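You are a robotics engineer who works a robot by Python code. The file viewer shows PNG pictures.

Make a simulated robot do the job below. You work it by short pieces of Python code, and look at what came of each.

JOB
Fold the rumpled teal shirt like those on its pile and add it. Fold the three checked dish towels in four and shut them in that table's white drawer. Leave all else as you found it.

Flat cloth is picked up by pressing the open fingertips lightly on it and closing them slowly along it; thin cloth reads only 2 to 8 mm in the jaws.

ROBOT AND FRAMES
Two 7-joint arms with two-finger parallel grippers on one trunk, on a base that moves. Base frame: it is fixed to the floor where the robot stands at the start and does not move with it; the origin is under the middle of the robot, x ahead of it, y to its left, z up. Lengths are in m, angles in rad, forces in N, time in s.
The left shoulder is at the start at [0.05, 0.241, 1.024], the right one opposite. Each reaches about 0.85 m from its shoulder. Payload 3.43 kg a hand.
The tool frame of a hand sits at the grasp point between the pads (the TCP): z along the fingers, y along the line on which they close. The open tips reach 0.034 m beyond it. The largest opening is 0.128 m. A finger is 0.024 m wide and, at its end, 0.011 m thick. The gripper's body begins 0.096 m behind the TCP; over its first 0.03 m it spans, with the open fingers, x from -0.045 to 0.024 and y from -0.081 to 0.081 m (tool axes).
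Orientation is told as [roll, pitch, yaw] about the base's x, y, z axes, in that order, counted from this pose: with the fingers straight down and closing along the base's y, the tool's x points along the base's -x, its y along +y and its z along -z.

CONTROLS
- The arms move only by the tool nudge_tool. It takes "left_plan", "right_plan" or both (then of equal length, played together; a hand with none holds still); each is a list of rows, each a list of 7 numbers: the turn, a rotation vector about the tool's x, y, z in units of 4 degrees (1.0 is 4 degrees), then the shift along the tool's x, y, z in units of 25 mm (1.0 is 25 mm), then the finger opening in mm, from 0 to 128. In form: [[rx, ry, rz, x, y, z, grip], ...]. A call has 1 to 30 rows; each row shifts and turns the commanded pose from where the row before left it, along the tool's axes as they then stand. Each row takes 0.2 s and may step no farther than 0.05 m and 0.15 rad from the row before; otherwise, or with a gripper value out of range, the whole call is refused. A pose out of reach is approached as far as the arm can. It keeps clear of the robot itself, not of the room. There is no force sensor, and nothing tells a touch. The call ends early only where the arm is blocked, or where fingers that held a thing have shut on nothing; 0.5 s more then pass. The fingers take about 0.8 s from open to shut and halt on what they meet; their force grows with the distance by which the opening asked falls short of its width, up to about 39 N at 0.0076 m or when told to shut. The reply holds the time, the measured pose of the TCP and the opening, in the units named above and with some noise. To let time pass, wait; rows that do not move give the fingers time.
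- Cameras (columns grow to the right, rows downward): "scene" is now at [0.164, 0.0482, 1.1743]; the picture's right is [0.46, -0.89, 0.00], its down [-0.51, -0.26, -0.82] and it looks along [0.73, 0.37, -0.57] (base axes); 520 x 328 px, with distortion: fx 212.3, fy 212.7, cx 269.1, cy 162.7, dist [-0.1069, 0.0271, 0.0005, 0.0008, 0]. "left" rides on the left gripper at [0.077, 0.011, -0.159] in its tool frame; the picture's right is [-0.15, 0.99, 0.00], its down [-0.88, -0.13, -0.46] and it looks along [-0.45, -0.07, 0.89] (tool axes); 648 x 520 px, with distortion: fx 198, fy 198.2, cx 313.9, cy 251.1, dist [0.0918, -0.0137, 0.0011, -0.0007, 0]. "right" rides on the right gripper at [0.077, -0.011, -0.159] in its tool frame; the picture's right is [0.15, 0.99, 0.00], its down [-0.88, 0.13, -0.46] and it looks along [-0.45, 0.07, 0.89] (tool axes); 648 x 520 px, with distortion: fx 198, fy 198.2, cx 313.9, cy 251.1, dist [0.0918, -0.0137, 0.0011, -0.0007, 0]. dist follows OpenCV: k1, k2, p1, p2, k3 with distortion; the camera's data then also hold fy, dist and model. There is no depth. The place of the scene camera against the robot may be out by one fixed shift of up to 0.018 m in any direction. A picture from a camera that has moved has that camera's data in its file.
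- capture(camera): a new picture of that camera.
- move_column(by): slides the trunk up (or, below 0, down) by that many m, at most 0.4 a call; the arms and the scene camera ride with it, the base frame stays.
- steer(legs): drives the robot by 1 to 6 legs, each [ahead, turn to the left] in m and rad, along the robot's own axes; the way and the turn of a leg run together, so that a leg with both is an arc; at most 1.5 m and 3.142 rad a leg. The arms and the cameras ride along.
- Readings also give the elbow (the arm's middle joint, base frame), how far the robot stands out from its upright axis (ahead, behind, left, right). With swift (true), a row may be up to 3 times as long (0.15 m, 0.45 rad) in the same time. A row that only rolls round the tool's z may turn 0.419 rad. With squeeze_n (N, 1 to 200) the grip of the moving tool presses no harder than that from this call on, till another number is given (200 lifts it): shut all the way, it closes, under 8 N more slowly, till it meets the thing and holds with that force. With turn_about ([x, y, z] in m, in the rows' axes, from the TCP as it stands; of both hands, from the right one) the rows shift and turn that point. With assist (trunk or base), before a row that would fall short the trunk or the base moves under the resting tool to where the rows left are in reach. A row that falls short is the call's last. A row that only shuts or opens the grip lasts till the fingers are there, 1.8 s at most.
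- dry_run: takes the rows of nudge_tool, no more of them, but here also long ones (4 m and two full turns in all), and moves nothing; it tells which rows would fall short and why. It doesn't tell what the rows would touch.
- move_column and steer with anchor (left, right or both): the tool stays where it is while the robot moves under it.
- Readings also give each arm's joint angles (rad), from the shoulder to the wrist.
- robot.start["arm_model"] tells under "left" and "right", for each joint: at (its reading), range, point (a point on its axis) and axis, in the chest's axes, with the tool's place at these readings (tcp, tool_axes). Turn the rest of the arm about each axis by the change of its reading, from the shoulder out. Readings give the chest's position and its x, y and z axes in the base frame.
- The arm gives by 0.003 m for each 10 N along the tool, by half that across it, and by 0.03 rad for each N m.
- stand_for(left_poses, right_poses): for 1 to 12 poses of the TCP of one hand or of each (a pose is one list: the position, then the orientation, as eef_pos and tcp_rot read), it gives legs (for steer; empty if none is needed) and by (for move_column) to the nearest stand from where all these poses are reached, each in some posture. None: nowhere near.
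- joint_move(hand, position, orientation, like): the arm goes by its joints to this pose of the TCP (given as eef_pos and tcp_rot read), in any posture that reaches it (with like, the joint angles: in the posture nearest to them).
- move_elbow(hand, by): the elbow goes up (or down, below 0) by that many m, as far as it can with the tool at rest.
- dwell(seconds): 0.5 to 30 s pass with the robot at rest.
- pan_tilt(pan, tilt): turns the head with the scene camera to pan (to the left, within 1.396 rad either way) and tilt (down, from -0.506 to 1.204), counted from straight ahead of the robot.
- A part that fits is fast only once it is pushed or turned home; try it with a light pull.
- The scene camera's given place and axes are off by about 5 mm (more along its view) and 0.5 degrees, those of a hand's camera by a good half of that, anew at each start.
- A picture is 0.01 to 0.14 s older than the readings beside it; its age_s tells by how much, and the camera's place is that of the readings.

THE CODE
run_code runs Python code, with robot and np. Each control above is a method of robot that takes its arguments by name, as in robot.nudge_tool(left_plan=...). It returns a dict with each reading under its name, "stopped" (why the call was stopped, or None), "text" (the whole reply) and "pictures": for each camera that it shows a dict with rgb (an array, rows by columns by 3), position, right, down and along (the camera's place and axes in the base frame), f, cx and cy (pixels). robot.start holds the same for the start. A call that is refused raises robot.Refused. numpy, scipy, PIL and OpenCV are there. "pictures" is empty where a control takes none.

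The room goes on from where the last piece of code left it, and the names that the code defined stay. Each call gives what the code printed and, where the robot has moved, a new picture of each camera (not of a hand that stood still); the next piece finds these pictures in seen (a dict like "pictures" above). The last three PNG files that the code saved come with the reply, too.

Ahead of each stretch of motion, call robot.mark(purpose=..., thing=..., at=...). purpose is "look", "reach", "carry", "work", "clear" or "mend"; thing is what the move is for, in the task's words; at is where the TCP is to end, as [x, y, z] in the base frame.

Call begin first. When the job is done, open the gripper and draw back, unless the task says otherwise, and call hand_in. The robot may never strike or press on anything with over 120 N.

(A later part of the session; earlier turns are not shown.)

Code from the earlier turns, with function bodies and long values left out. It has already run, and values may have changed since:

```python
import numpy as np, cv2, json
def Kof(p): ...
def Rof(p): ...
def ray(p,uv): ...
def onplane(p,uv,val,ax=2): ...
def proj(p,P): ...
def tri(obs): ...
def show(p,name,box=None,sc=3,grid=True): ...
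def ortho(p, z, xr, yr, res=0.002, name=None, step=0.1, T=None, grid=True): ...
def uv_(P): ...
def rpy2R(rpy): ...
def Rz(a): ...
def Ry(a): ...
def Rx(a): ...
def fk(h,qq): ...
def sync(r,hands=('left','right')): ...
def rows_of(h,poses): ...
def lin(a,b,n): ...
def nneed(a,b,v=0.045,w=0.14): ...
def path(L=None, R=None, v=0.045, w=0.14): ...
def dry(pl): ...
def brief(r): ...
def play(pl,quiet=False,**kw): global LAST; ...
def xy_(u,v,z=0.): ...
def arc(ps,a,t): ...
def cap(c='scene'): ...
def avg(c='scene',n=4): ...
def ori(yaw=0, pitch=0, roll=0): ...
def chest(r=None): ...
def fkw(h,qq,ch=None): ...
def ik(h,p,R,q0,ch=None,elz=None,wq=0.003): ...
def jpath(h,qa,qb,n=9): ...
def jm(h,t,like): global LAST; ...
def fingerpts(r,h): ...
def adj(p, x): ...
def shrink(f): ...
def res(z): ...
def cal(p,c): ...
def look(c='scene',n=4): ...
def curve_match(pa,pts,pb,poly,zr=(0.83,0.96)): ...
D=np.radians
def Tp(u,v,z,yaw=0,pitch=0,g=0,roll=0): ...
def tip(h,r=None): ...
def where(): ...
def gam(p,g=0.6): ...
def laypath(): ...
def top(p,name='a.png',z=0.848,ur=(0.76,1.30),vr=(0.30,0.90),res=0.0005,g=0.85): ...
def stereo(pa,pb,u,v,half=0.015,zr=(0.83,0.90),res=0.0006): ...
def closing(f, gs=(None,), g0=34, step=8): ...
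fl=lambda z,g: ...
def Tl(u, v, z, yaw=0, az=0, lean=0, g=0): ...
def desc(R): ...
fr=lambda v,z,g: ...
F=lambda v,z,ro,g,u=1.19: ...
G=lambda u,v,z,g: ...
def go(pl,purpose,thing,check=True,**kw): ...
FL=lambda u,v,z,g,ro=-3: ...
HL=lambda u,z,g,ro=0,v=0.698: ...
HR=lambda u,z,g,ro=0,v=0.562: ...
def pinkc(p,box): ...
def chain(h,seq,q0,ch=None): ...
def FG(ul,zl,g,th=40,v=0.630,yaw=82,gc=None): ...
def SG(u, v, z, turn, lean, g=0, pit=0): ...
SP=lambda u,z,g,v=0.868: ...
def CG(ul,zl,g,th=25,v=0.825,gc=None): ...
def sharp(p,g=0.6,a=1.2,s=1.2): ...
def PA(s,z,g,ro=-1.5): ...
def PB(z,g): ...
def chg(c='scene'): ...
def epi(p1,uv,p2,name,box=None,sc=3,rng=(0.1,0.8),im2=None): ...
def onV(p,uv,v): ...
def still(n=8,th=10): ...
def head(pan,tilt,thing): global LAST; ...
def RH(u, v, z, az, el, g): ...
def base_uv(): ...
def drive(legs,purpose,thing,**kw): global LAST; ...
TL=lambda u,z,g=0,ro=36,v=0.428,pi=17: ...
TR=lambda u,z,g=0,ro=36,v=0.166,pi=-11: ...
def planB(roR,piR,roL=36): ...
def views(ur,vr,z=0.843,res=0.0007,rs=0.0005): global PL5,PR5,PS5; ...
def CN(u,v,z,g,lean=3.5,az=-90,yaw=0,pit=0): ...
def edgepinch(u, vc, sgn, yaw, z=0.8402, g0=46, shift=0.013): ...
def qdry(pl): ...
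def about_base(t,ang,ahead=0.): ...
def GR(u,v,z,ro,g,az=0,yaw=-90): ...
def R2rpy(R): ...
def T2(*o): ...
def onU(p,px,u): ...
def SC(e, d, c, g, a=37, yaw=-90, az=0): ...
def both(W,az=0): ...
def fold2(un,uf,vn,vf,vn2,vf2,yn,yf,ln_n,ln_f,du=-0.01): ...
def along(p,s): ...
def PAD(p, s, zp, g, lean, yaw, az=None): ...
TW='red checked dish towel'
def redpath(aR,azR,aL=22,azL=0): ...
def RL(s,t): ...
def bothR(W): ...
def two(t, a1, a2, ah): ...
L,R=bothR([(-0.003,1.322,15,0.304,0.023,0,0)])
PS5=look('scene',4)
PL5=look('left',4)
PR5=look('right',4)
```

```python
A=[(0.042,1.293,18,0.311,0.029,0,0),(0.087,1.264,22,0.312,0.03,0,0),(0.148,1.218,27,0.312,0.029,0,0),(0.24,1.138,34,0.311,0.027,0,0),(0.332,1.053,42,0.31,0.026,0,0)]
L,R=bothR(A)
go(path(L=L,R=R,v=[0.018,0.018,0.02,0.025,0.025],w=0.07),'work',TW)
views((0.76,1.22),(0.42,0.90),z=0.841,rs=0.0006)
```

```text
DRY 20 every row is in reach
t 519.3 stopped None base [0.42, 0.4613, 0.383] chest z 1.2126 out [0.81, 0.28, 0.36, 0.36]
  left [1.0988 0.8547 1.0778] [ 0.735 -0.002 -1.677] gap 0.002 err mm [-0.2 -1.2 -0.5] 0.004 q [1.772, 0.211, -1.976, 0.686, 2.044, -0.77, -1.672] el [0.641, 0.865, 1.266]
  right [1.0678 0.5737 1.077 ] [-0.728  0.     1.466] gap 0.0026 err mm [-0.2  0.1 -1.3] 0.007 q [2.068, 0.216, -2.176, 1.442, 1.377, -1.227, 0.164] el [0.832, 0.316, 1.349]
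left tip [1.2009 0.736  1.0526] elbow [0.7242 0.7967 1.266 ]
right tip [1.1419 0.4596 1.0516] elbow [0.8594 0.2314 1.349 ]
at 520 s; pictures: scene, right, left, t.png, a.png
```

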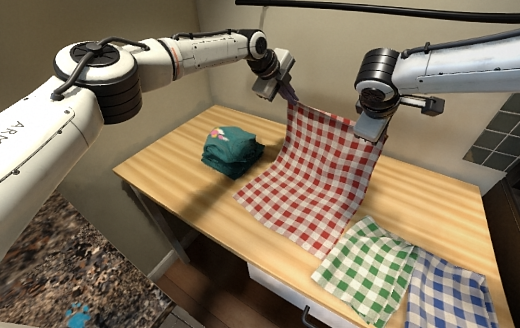

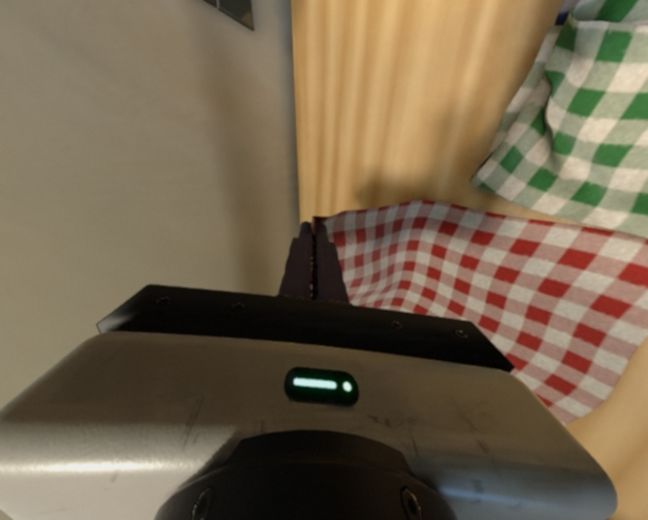

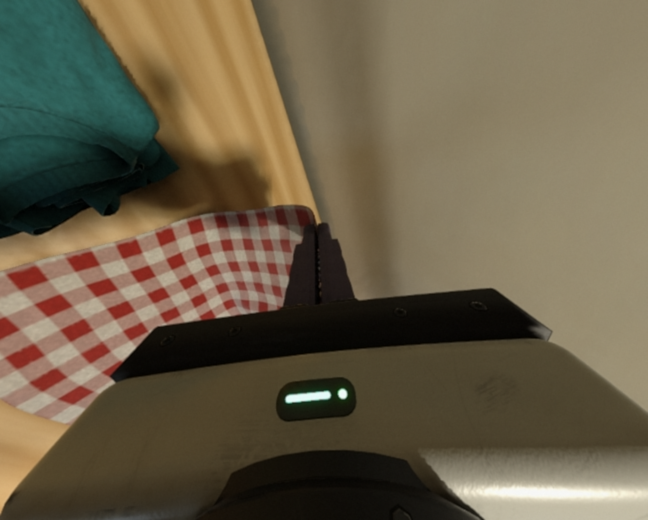

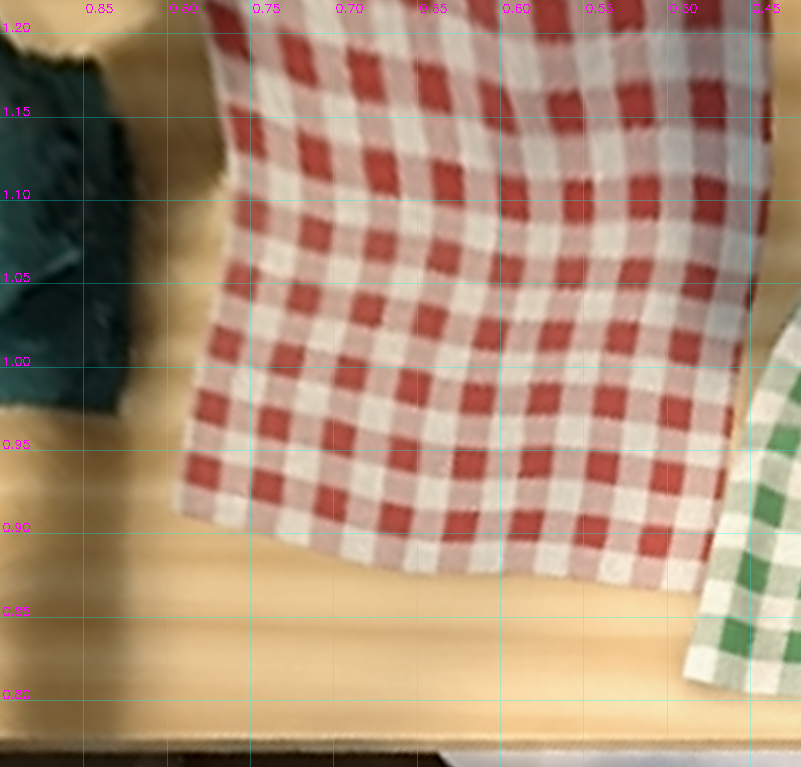

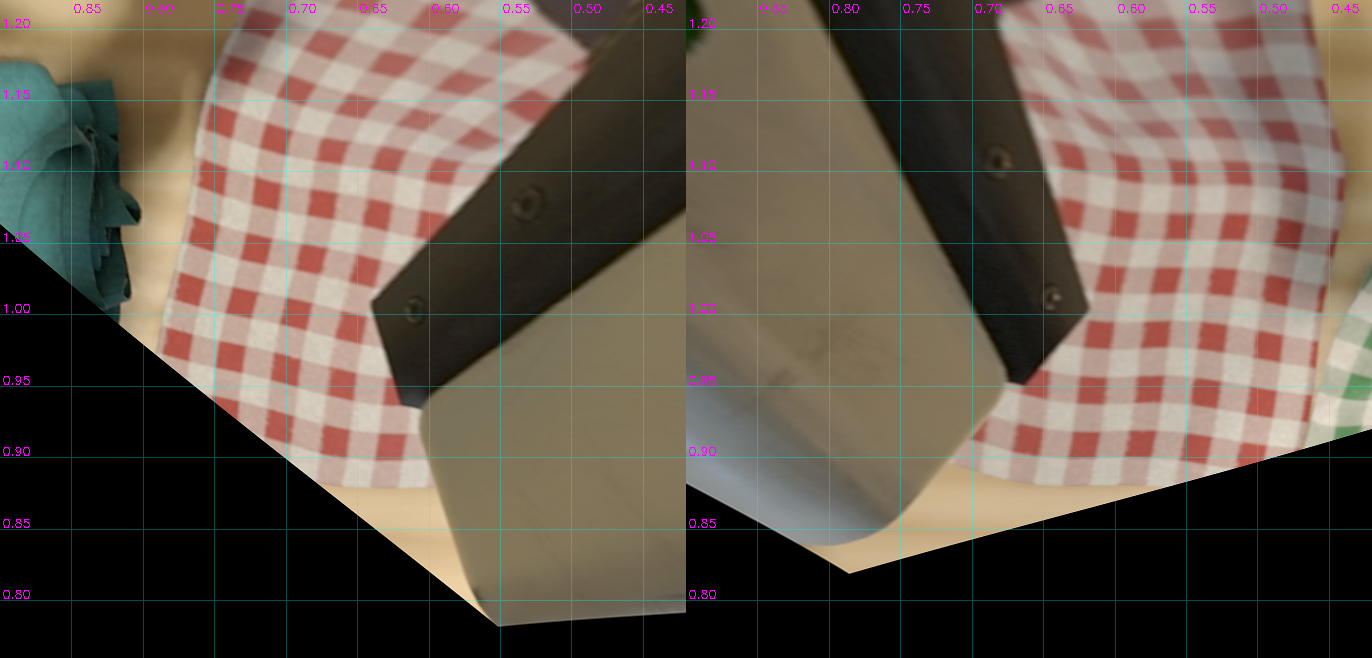

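```python
def bothP(W,pl,pr,az=-10):
    e=np.array([np.cos(D(az)),np.sin(D(az))])
    return [GR(*(np.array(pl)+s*e),z,ro,g,az) for s,z,ro,g in W],[GR(*(np.array(pr)+s*e),z,ro,g,az,90) for s,z,ro,g in W]
pl_=(0.943,0.783);pr_=(0.909,0.502)
L,R=bothP([(0.232,1.035,38,0),(0.165,1.018,34,0),(0.082,0.965,30,0),(0.024,0.90,27,0),(0.0,0.857,25,0)],pl_,pr_)
go(path(L=L,R=R,v=[0.02,0.025,0.025,0.02,0.012],w=0.07),'work',TW)
views((0.80,1.20),(0.42,0.86),z=0.843,rs=0.0006)
show(sharp(PL5,0.55,0.6),'l.png',(260,175,400,290),6);show(sharp(PR5,0.55,0.6),'r.png',(240,175,380,290),6)
```

```text
DRY 19 every row is in reach
t 524.1 stopped None base [0.4199, 0.4613, 0.383] chest z 1.2117 out [0.57, 0.28, 0.53, 0.3]
  left [0.8456 0.8734 0.8883] [ 0.438 -0.002 -1.644] gap 0.002 err mm [-0.2 -0.9  0.5] 0.003 q [1.744, 0.829, -2.162, 1.754, 1.339, -0.709, -0.974] el [0.502, 0.992, 1.239]
  right [0.8394 0.5912 0.8879] [-0.44  -0.004  1.496] gap 0.0026 err mm [-0.6 -0.1  0.1] 0.005 q [1.841, 0.031, -2.201, 1.852, 1.302, -1.189, 0.778] el [0.837, 0.379, 1.283]
left tip [0.9428 0.7821 0.8575] elbow [0.5985 0.9369 1.239 ]
right tip [0.9085 0.502  0.8571] elbow [0.8707 0.2935 1.283 ]
at 524 s; pictures: scene, right, left, a.png, l.png, r.png
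```

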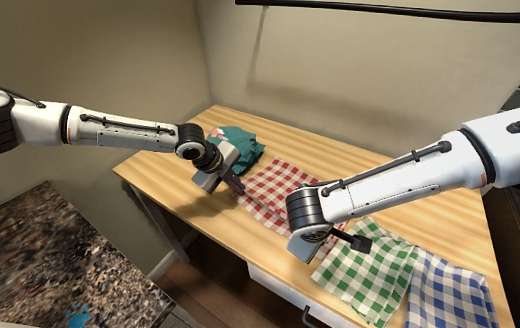

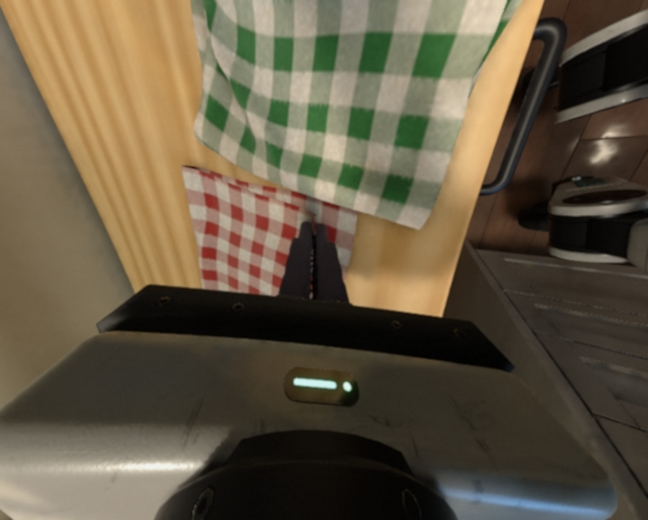

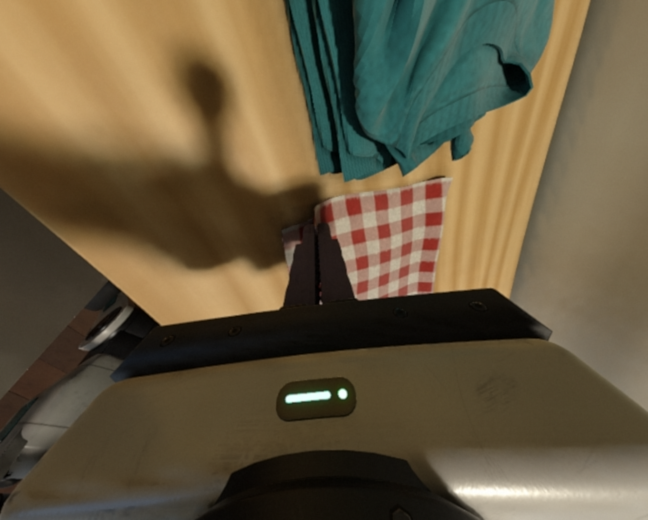

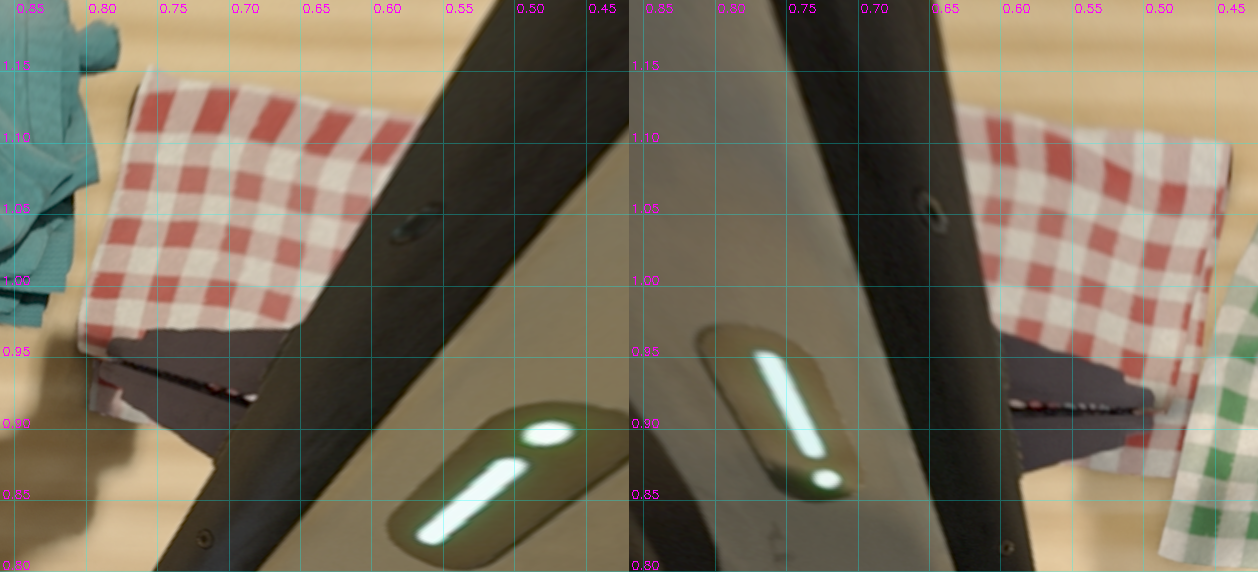

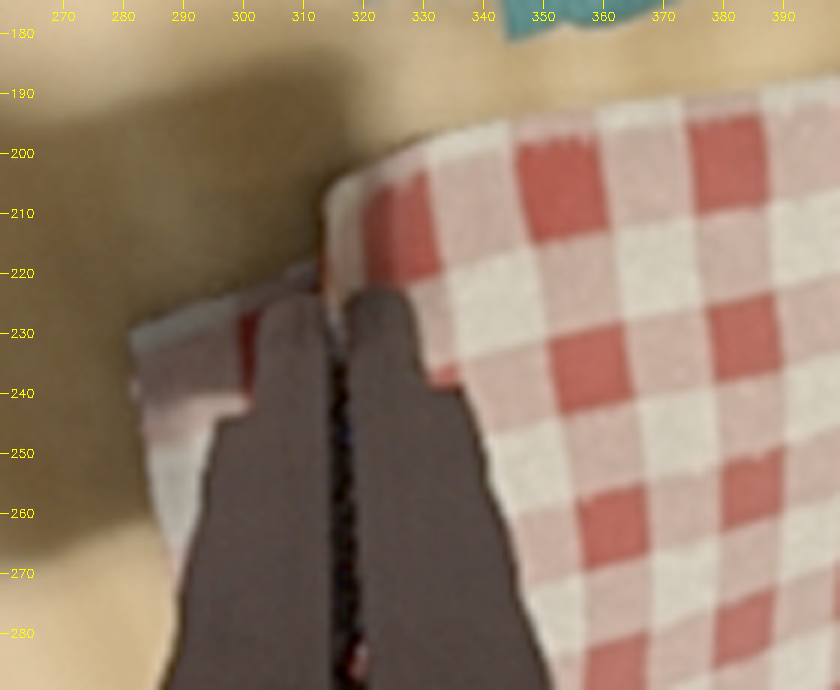

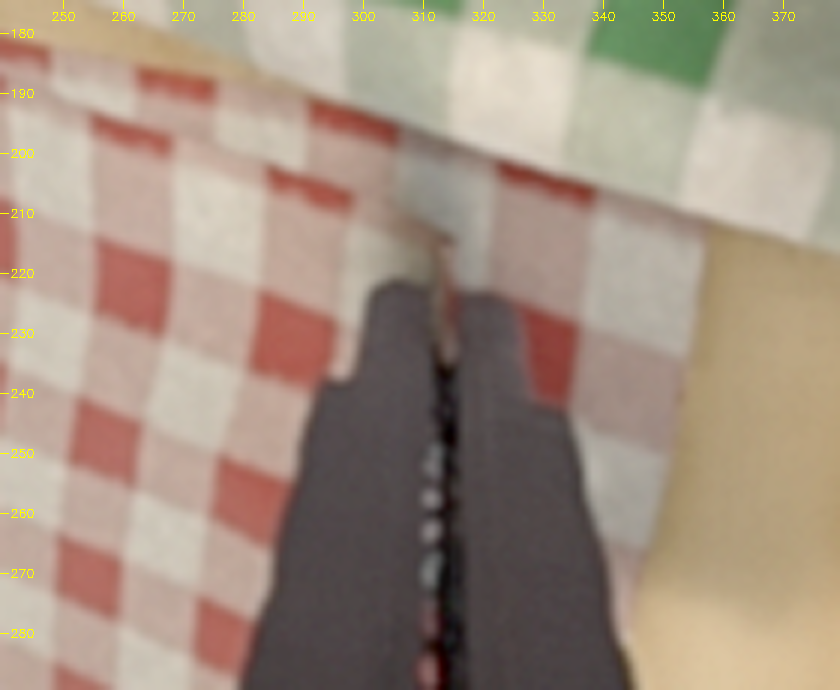

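```python
L,R=bothP([(-0.007,0.86,22,16),(-0.02,0.866,17,40),(-0.027,0.87,14,50),(-0.015,0.93,8,50)],(0.941,0.783),(0.908,0.502))
go(path(L=L,R=R,v=[0.01,0.008,0.008,0.025],w=0.07),'clear',TW)
views((0.80,1.20),(0.42,0.86),z=0.843,rs=0.0006)
```

```text
DRY 7 every row is in reach
t 526.0 stopped None base [0.4199, 0.4613, 0.383] chest z 1.2127 out [0.6, 0.28, 0.5, 0.36]
  left [0.8381 0.8734 0.9641] [ 0.138 -0.002 -1.644] gap 0.0499 err mm [-0.4 -1.1  0.4] 0.003 q [1.885, 0.695, -2.08, 1.573, 1.775, -1.143, -1.232] el [0.532, 0.969, 1.28]
  right [0.8331 0.5916 0.964 ] [-0.136  0.004  1.499] gap 0.0496 err mm [-0.6 -0.   0.3] 0.006 q [1.913, 0.236, -1.997, 1.789, 1.707, -1.227, 0.361] el [0.849, 0.318, 1.307]
left tip [0.9257 0.7845 0.9304] elbow [0.6261 0.911  1.28  ]
right tip [0.8925 0.5046 0.9303] elbow [0.8765 0.2317 1.307 ]
at 526 s; pictures: scene, right, left, t.png, a.png
```

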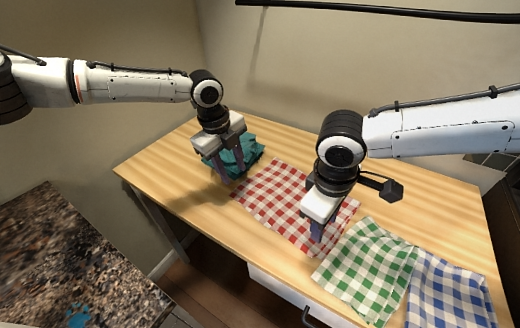

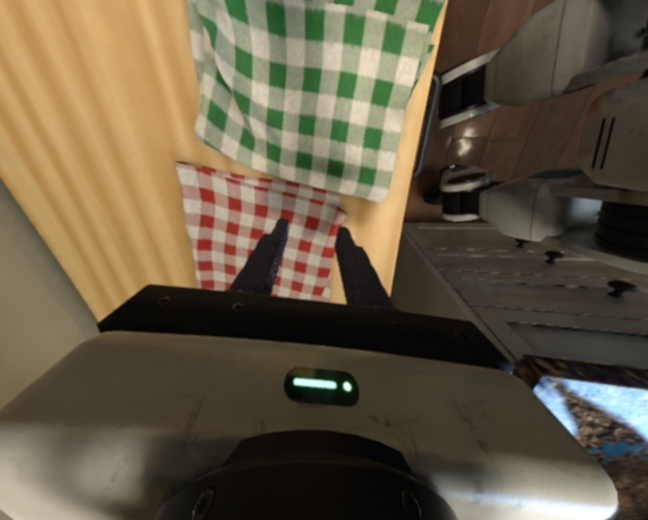

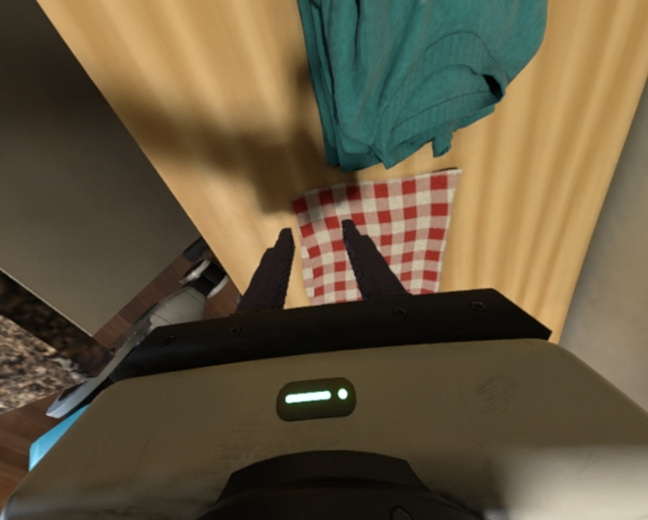

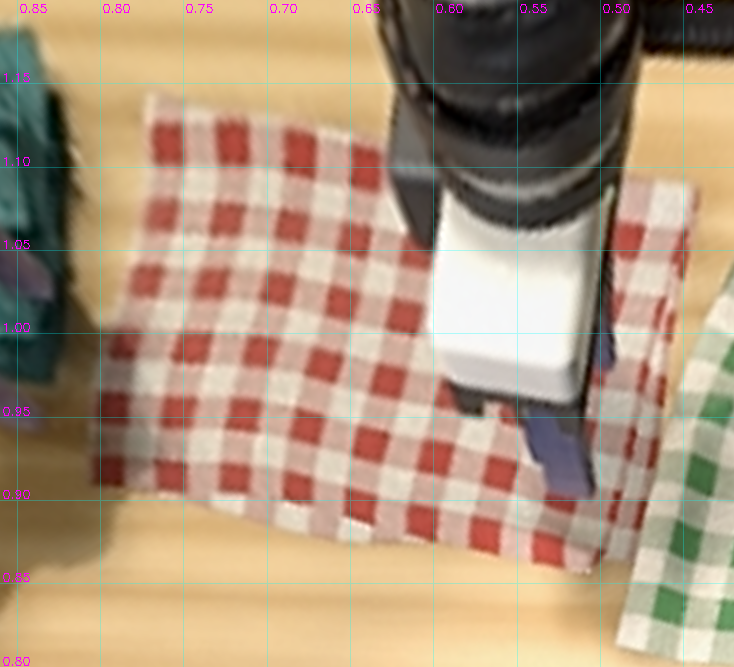

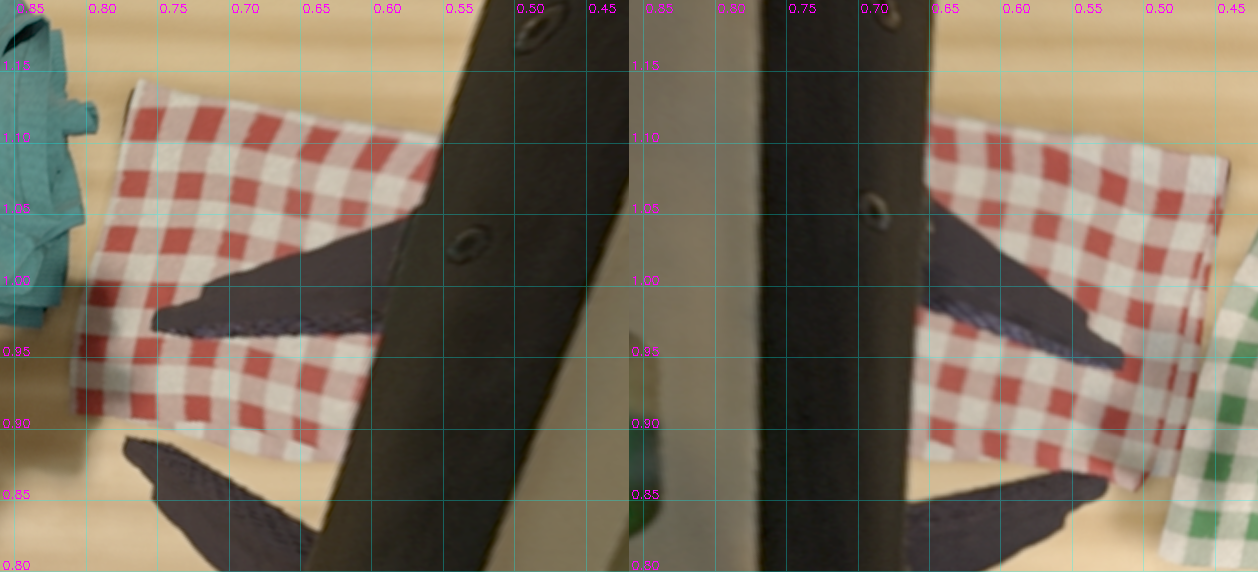

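```python
def redfold(lnN,lnF):
    yN,yF=-10,-190
    R=[CN(0.898,0.514,0.90,54,1,80,yN),CN(0.898,0.514,0.84,54,1,80,yN),CN(0.902,0.537,0.84,0,2,80,yN),CN(0.906,0.57,0.90,0,6,80,yN),CN(0.914,0.635,0.925,0,lnN*.6,80,yN),CN(0.922,0.71,0.89,0,lnN,80,yN),CN(0.926,0.733,0.864,0,lnN,80,yN),CN(0.93,0.755,0.872,40,lnN+4,80,yN)]
    L=[CN(1.068,0.457,0.90,46,3.6,80,yF),CN(1.068,0.457,0.84,46,3.6,80,yF),CN(1.07,0.47,0.84,0,8,80,yF),CN(1.078,0.51,0.915,0,6,80,yF),CN(1.093,0.60,0.95,0,3,-100,yF),CN(1.107,0.69,0.90,0,lnF,-100,yF),CN(1.113,0.72,0.865,0,lnF,-100,yF),CN(1.117,0.745,0.872,40,lnF,-100,yF)]
    return L,R
for ang,ah in ((-0.13,0.075),(-0.13,0.11),(-0.08,0.08),(-0.08,0.12),(-0.03,0.12),(-0.18,0.09),(0,0.15)):
  for lnN in (15,25):
    L,R=redfold(lnN,15)
    L=[CN(1.02,0.62,0.93,46,3.6,80,-145)]+L;R=[CN(0.89,0.50,0.93,54,1,80,35)]+R
    tx=qdry({'left':[about_base(t,ang,ah) for t in L],'right':[about_base(t,ang,ah) for t in R]})
    print(ang,ah,lnN,' | '.join(x[:125] for x in tx.split('\n')))
```

```text
-0.13 0.075 15 left hand would fall short: row 7, 8, 9 (row 7: joint 7 at its end (1 is at the shoulder); short by 0.006 m and 0.017 rad; an | right hand would fall short: row 8, 9 (row 8: the arm would meet the robot's body; short by 0.009 m and 0.0 rad; no clear pos
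-0.13 0.075 25 left hand would fall short: row 7, 8, 9 (row 7: joint 7 at its end (1 is at the shoulder); short by 0.006 m and 0.017 rad; an
-0.13 0.11 15 left hand would fall short: row 9 (row 9: joint 7 at its end (1 is at the shoulder); short by 0.022 m and 0.0 rad; another po | right hand would fall short: row 9 (row 9: the arm would meet the robot's body; short by 0.011 m and 0.035 rad; the last pose
-0.13 0.11 25 left hand would fall short: row 9 (row 9: joint 7 at its end (1 is at the shoulder); short by 0.022 m and 0.0 rad; another po
-0.08 0.08 15 left hand would fall short: row 4, 7, 8, 9 (row 4: the arm would meet the robot's body; short by 0.009 m and 0.07 rad; anothe
-0.08 0.08 25 left hand would fall short: row 4, 7, 8, 9 (row 4: the arm would meet the robot's body; short by 0.009 m and 0.07 rad; anothe
-0.08 0.12 15 left hand would fall short: row 9 (row 9: joint 7 at its end (1 is at the shoulder); short by 0.023 m and 0.0 rad; another po
-0.08 0.12 25 left hand would fall short: row 9 (row 9: joint 7 at its end (1 is at the shoulder); short by 0.023 m and 0.0 rad; another po
-0.03 0.12 15 left hand would fall short: row 4, 8, 9 (row 4: the arm would meet the robot's body; short by 0.011 m and 0.07 rad; another p
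-0.03 0.12 25 left hand would fall short: row 4, 8, 9 (row 4: the arm would meet the robot's body; short by 0.011 m and 0.07 rad; another p
-0.18 0.09 15 left hand would fall short: row 8, 9 (row 8: joint 7 at its end (1 is at the shoulder); short by 0.01 m and 0.017 rad; anothe | right hand would fall short: row 8, 9 (row 8: the arm would meet the robot's body; short by 0.031 m and 0.0 rad; no clear pos
-0.18 0.09 25 left hand would fall short: row 8, 9 (row 8: joint 7 at its end (1 is at the shoulder); short by 0.01 m and 0.017 rad; anothe
0 0.15 15 left hand would fall short: row 4 (row 4: the arm would meet the robot's body; short by 0.01 m and 0.07 rad; another posture 
0 0.15 25 left hand would fall short: row 4 (row 4: the arm would meet the robot's body; short by 0.01 m and 0.07 rad; another posture
at 526 s; pictures: scene
```

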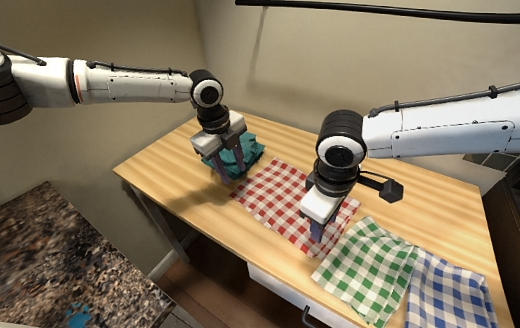

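```python
def redfold(lnN,lnF,yE=-180):
    yN,yF=-10,-188
    R=[CN(0.898,0.514,0.90,54,1,80,yN),CN(0.898,0.514,0.84,54,1,80,yN),CN(0.902,0.537,0.84,0,2,80,yN),CN(0.906,0.57,0.90,0,6,80,yN),CN(0.914,0.635,0.925,0,lnN*.6,80,yN),CN(0.922,0.71,0.89,0,lnN,80,yN),CN(0.926,0.733,0.864,0,lnN,80,yN),CN(0.93,0.755,0.872,40,lnN+4,80,yN),CN(0.938,0.81,0.875,40,lnN+18,80,yN)]
    L=[CN(1.068,0.457,0.90,46,3.6,80,yF),CN(1.068,0.457,0.84,46,3.6,80,yF),CN(1.07,0.47,0.84,0,8,80,yF),CN(1.078,0.51,0.915,0,6,80,yF),CN(1.093,0.60,0.95,0,3,-100,-184),CN(1.107,0.69,0.90,0,lnF,-100,yE),CN(1.113,0.72,0.865,0,lnF,-100,yE),CN(1.117,0.745,0.872,40,lnF-5,-100,yE),CN(1.12,0.77,0.872,40,0,-100,yE)]
    return L,R
for ang,ah in ((-0.09,0.10),(-0.11,0.10),(-0.10,0.115)):
  for lnN,lnF in ((15,15),(20,10),(20,15)):
    L,R=redfold(lnN,lnF)
    L=[CN(1.02,0.62,0.93,46,3.6,80,-145)]+L;R=[CN(0.89,0.50,0.93,54,1,80,35)]+R
    tx=qdry({'left':[about_base(t,ang,ah) for t in L],'right':[about_base(t,ang,ah) for t in R]})
    print(ang,ah,lnN,lnF,' | '.join(x[:135] for x in tx.split('\n')))
```

```text
-0.09 0.1 15 15 every row is in reach
-0.09 0.1 20 10 every row is in reach
-0.09 0.1 20 15 every row is in reach
-0.11 0.1 15 15 every row is in reach
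-0.11 0.1 20 10 every row is in reach
-0.11 0.1 20 15 every row is in reach
-0.1 0.115 15 15 every row is in reach
-0.1 0.115 20 10 every row is in reach
-0.1 0.115 20 15 every row is in reach
at 526 s; pictures: scene
```

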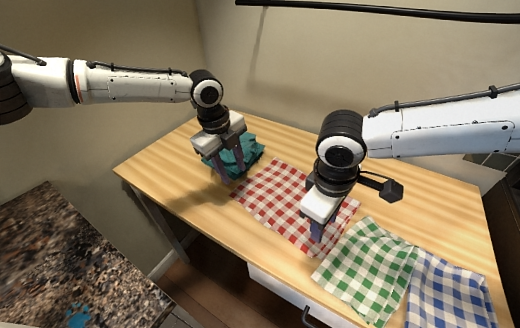

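```python
drive([[0.10,-0.10]],'reach',TW,anchor='right')
L=[CN(1.06,0.61,0.93,46,3.6,80,-142),CN(1.068,0.457,0.895,46,3.6,80,-188)]
R=[CN(0.893,0.51,0.92,54,2,80,36),CN(0.898,0.516,0.885,54,1,80,-10)]
go(path(L=L,R=R,v=0.035,w=0.14),'reach',TW)
PL5=look('left',5);PR5=look('right',5)
top(PR5,'t.png',0.842,(0.83,0.97),(0.43,0.59),0.0002,0.7);top(PL5,'a.png',0.844,(0.98,1.12),(0.39,0.55),0.0002,0.7)
```

```text
None [0.5599 0.4441 0.185 ]
left tip [1.0579 0.7602 0.9303] elbow [0.7724 0.9165 1.279 ]
right tip [0.8931 0.5044 0.9296] elbow [0.9442 0.255  1.325 ]
DRY 12 every row is in reach
t 531.8 stopped None base [0.5129, 0.4978, 0.285] chest z 1.212 out [0.59, 0.28, 0.3, 0.32]
  left [1.0164 0.5592 0.9282] [-0.066 -0.002  3.096] gap 0.047 err mm [-0.5 -0.  -0.7] 0.008 q [1.655, -0.201, -1.908, 0.977, 1.798, -1.377, -2.328] el [0.808, 0.75, 1.231]
  right [0.842  0.6021 0.919 ] [ 0.016  0.    -0.079] gap 0.0528 err mm [ 0.  -0.4  0. ] 0.005 q [1.908, 0.098, -2.075, 1.911, 1.759, -1.019, 2.037] el [0.92, 0.35, 1.305]
left tip [1.0674 0.4572 0.8943] elbow [0.8788 0.6656 1.231 ]
right tip [0.898  0.5156 0.885 ] elbow [0.9503 0.2564 1.305 ]
at 532 s; pictures: scene, right, left, t.png, a.png
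```

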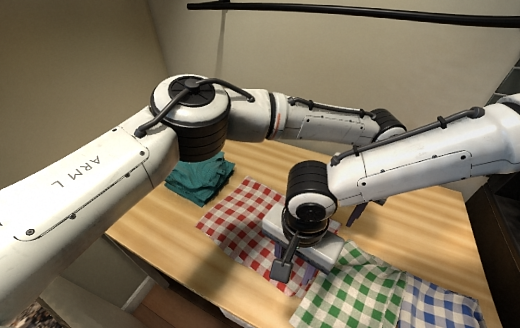

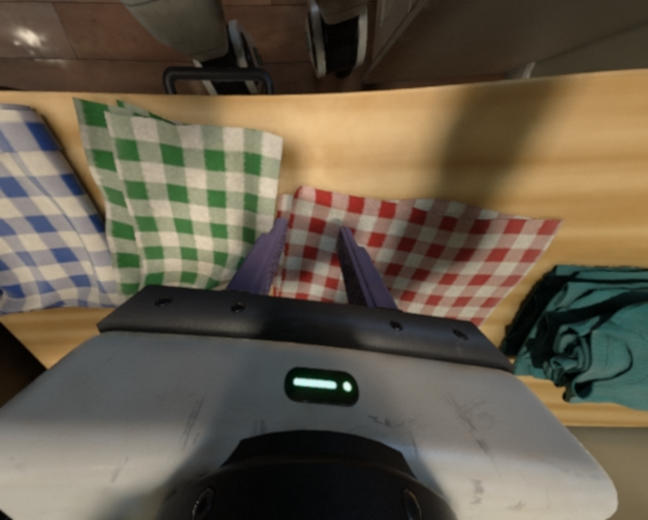

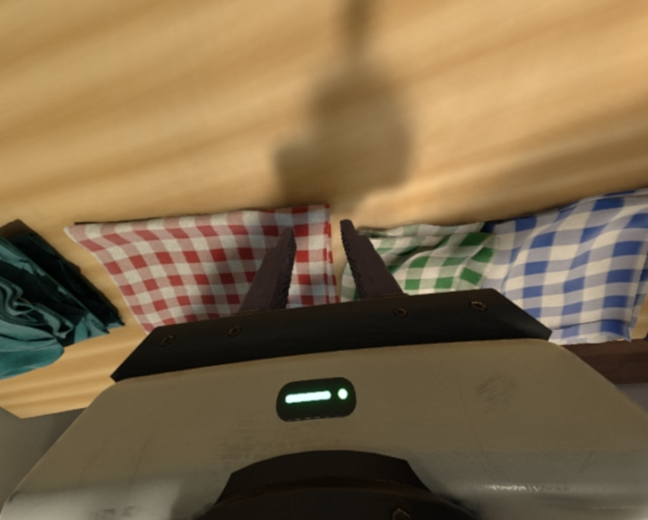

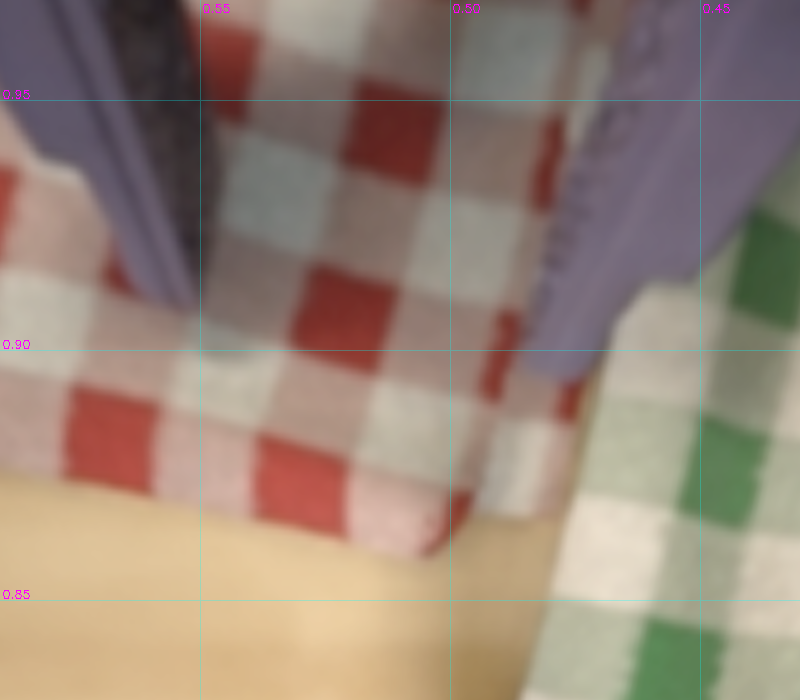

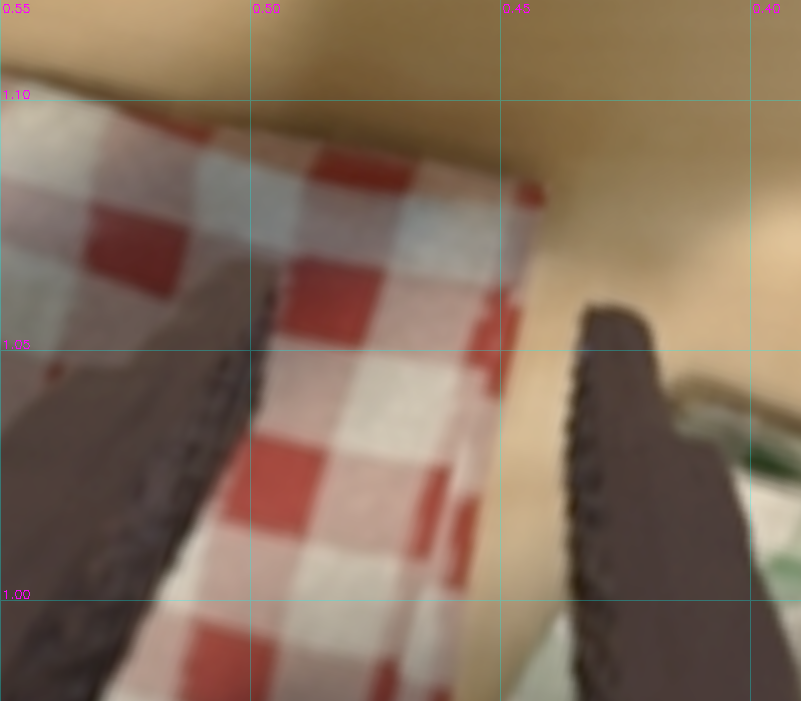

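```python
n2=np.array([0.225,0.974]);c0=np.array([0.897,0.513])
R=[CN(*(c0+0.002*n2),0.856,54,0.9,77,-13),CN(*c0,0.846,54,0.9,77,-13),CN(*c0,0.8385,54,0.9,77,-13),CN(*c0,0.8385,54,0.9,77,-13)]
for g in (48,42,36,30,24,18,12,0):
    R.append(CN(*(c0+n2*0.024*(54-g)/54),0.8385,g,min(2,0.9*65/(g+11)),77,-13))
R.append(R[-1])
n3=np.array([0.14,0.99]);c1=np.array([1.066,0.457])
L=[CN(*c1,0.862,46,3.6,82,-188),CN(*c1,0.85,46,3.6,82,-188),CN(*c1,0.8402,46,3.6,82,-188),CN(*c1,0.8402,46,3.6,82,-188)]
for g in (41,36,31,26,21,16,11,0):
    L.append(CN(*(c1+n3*0.013*(46-g)/46),0.8402,g,min(6.,np.degrees(np.arcsin(0.0033/(g/1000+0.011)))),82,-188))
L.append(L[-1])
go(path(L=L,R=R,v=[0.018,0.012,0.01]+[0.01]*10),'reach',TW)
PL5=look('left',3);PR5=look('right',3)
show(gam(PL5,0.6),'l.png',(255,170,385,300),6);show(gam(PR5,0.6),'r.png',(245,170,375,300),6)
```

```text
DRY 15 every row is in reach
t 535.4 stopped None base [0.5129, 0.4978, 0.285] chest z 1.2125 out [0.59, 0.28, 0.3, 0.3]
  left [1.0156 0.5702 0.8771] [-0.106  0.005  3.098] gap 0.002 err mm [ 0.2 -0.4  3.1] 0.007 q [1.567, -0.22, -1.981, 0.939, 1.738, -1.316, -2.325] el [0.809, 0.745, 1.203]
  right [0.8441 0.6214 0.876 ] [ 0.03   0.002 -0.127] gap 0.011 err mm [-0.1 -1.2  3.5] 0.005 q [1.799, 0.028, -2.122, 1.808, 1.677, -0.969, 2.1] el [0.923, 0.373, 1.273]
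left tip [1.0681 0.4695 0.8433] elbow [0.8793 0.6605 1.203 ]
right tip [0.9021 0.535  0.842 ] elbow [0.9556 0.279  1.273 ]
at 536 s; pictures: scene, right, left, l.png, r.png
```

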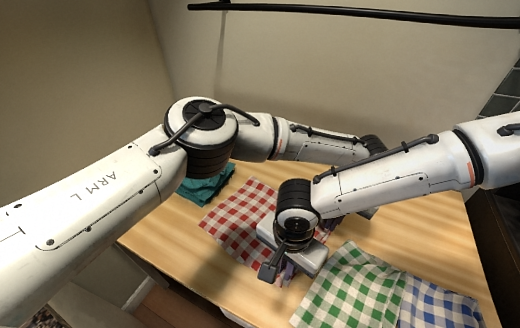

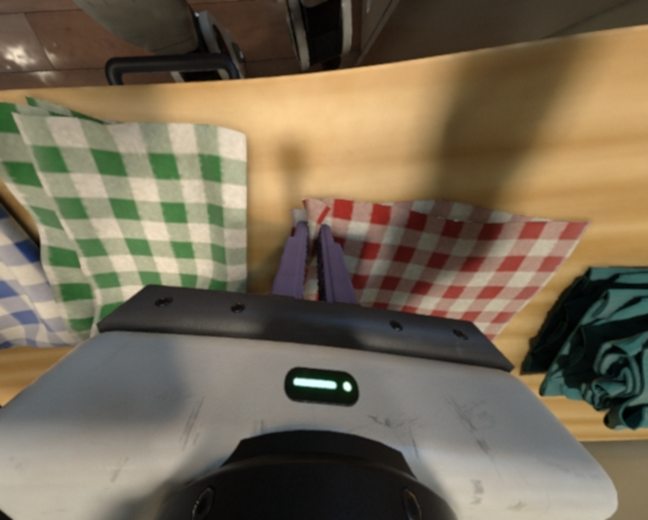

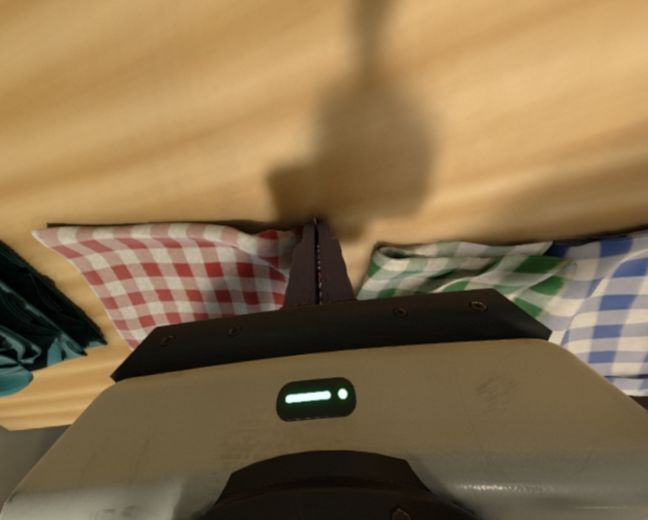

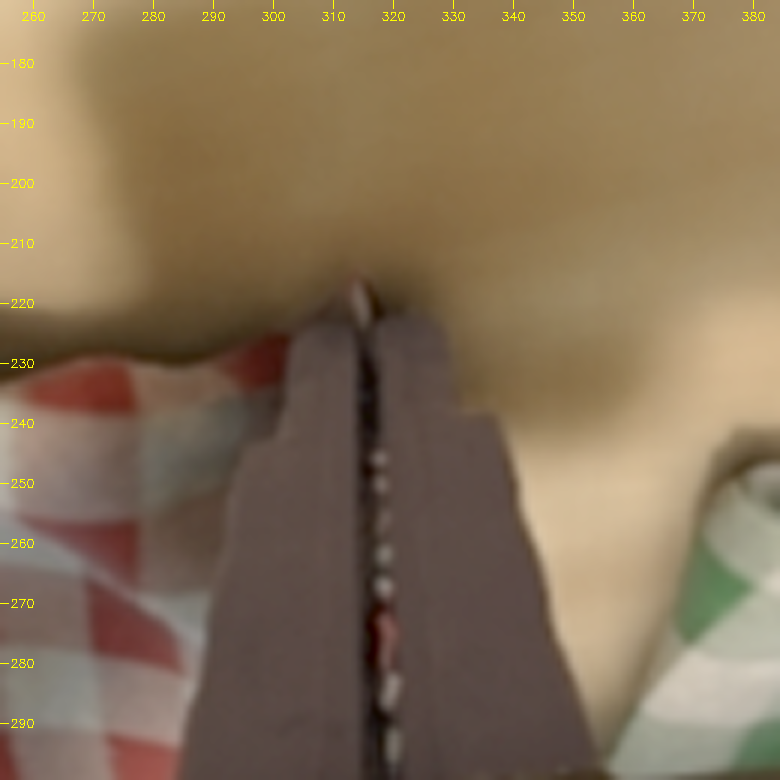

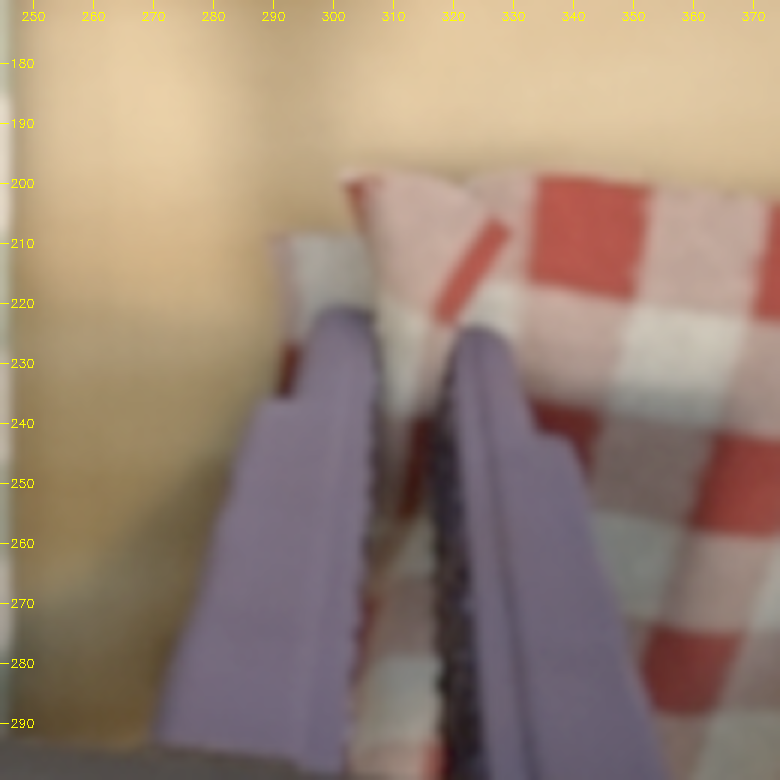

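```python
R=[CN(0.903,0.541,0.862,0,2,77,-13),CN(0.906,0.56,0.897,0,3,78,-12),CN(0.911,0.60,0.922,0,7,80,-11)]
L=[CN(1.069,0.475,0.866,0,5,82,-188),CN(1.074,0.505,0.91,0,3,82,-187),CN(1.084,0.565,0.946,0,2,-100,-185)]
go(path(L=L,R=R,v=[0.012,0.018,0.022],w=0.08),'work',TW)
PL5=look('left',3);PR5=look('right',3)
top(PR5,'t.png',0.843,(0.83,1.13),(0.44,0.86),0.0005,0.7);top(PL5,'a.png',0.843,(0.86,1.20),(0.44,0.86),0.0005,0.7)
```

```text
DRY 11 every row is in reach
t 538.2 stopped None base [0.5129, 0.4978, 0.285] chest z 1.2125 out [0.63, 0.28, 0.34, 0.3]
  left [1.022  0.6715 0.9802] [ 0.033 -0.004 -3.128] gap 0.002 err mm [-0.3 -0.1  0.2] 0.002 q [1.747, 0.152, -1.857, 1.183, 1.862, -1.384, -2.431] el [0.784, 0.856, 1.261]
  right [0.8462 0.6844 0.9558] [ 0.124 -0.002 -0.087] gap 0.0107 err mm [-0.   0.6  0.1] 0.007 q [1.888, -0.014, -1.946, 1.709, 1.801, -1.056, 1.998] el [0.911, 0.385, 1.302]
left tip [1.0837 0.565  0.9462] elbow [0.8655 0.7735 1.261 ]
right tip [0.9111 0.6006 0.9221] elbow [0.9449 0.2921 1.302 ]
at 538 s; pictures: scene, right, left, t.png, a.png
```

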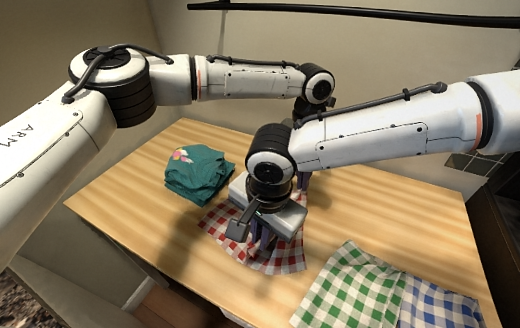

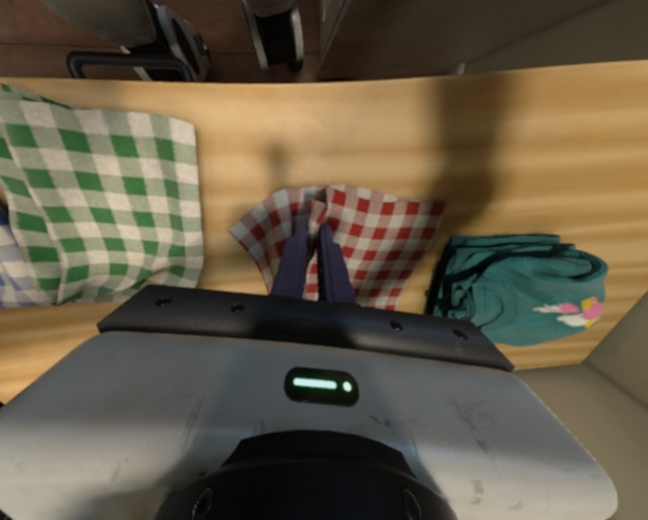

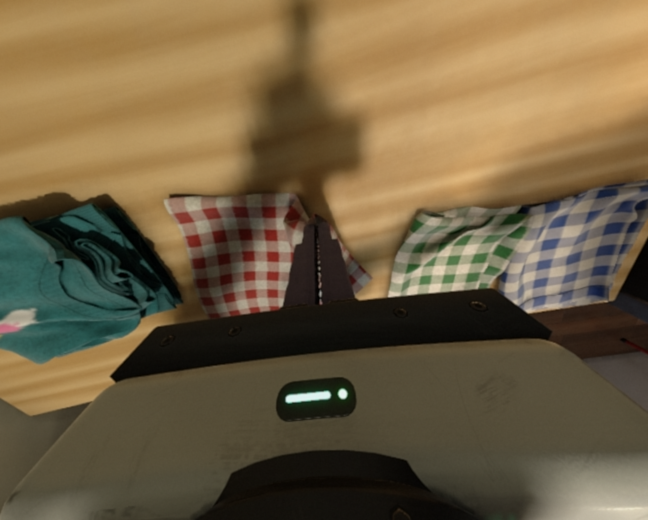

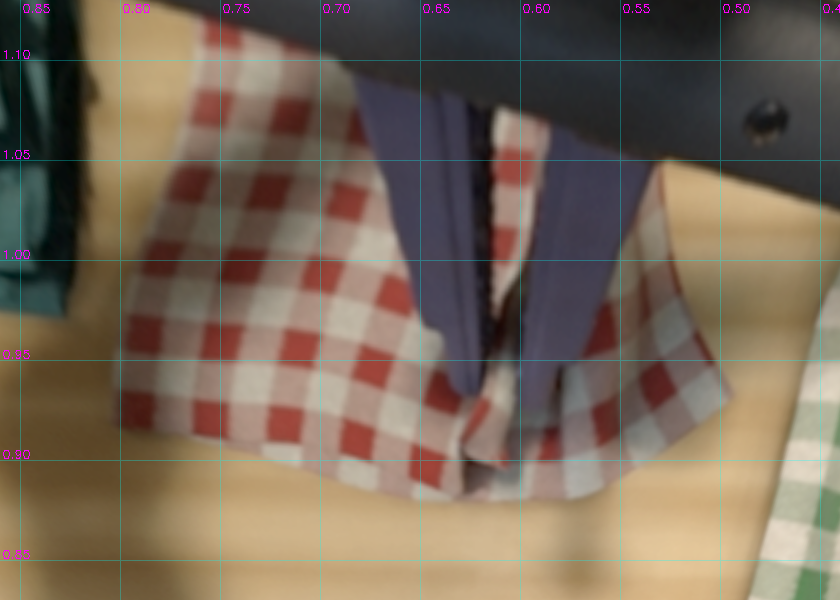

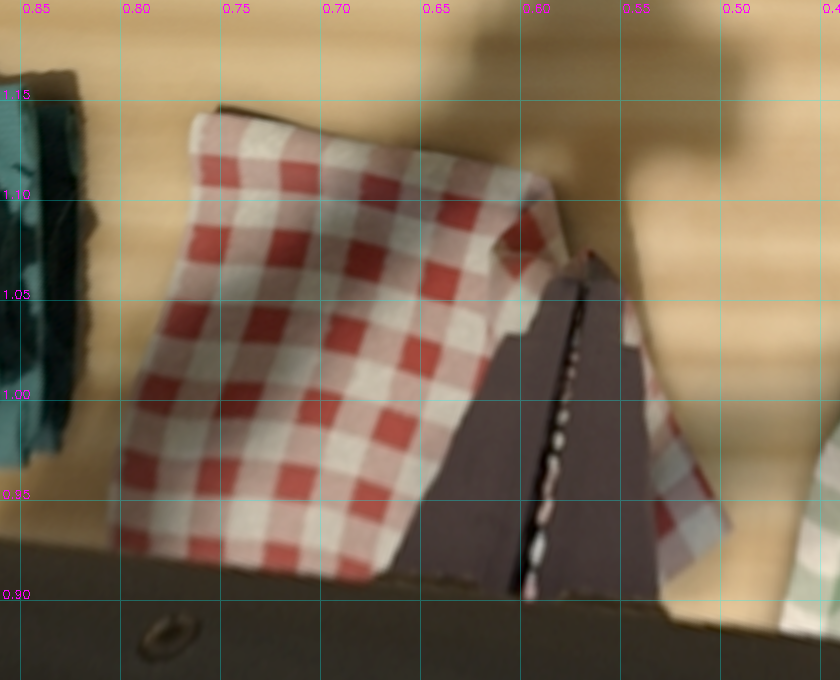

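```python
L=[CN(1.074,0.505,0.91,0,3,82,-187),CN(1.066,0.47,0.872,0,4,82,-188),CN(1.062,0.462,0.856,0,4,82,-188)]
R=[CN(0.908,0.58,0.91,0,4,78,-12),CN(0.905,0.565,0.895,0,3,78,-12),CN(0.904,0.56,0.888,0,2,78,-12)]
go(path(L=L,R=R,v=[0.022,0.018,0.01],w=0.08),'mend',TW)
PL5=look('left',3);PR5=look('right',5)
top(PR5,'t.png',0.842,(0.83,0.99),(0.43,0.63),0.0002,0.7);show(sharp(PR5,0.6,0.6),'r.png',(245,170,375,300),7)
```

```text
DRY 9 every row is in reach
t 540.6 stopped None base [0.5129, 0.4978, 0.285] chest z 1.2104 out [0.58, 0.28, 0.3, 0.3]
  left [1.009  0.5641 0.8897] [-0.073 -0.002  3.1  ] gap 0.002 err mm [-1.5  0.8 -0.2] 0.004 q [1.602, -0.19, -1.958, 1.005, 1.768, -1.314, -2.302] el [0.809, 0.754, 1.213]
  right [0.8446 0.645  0.9202] [ 0.031 -0.004 -0.108] gap 0.0107 err mm [ 1.2 -1.3 -1.8] 0.006 q [1.871, 0.002, -2.03, 1.766, 1.787, -1.052, 2.035] el [0.915, 0.38, 1.294]
left tip [1.0606 0.463  0.8558] elbow [0.8802 0.6695 1.213 ]
right tip [0.9051 0.5585 0.8862] elbow [0.9484 0.2868 1.294 ]
at 541 s; pictures: scene, right, left, t.png, r.png
```

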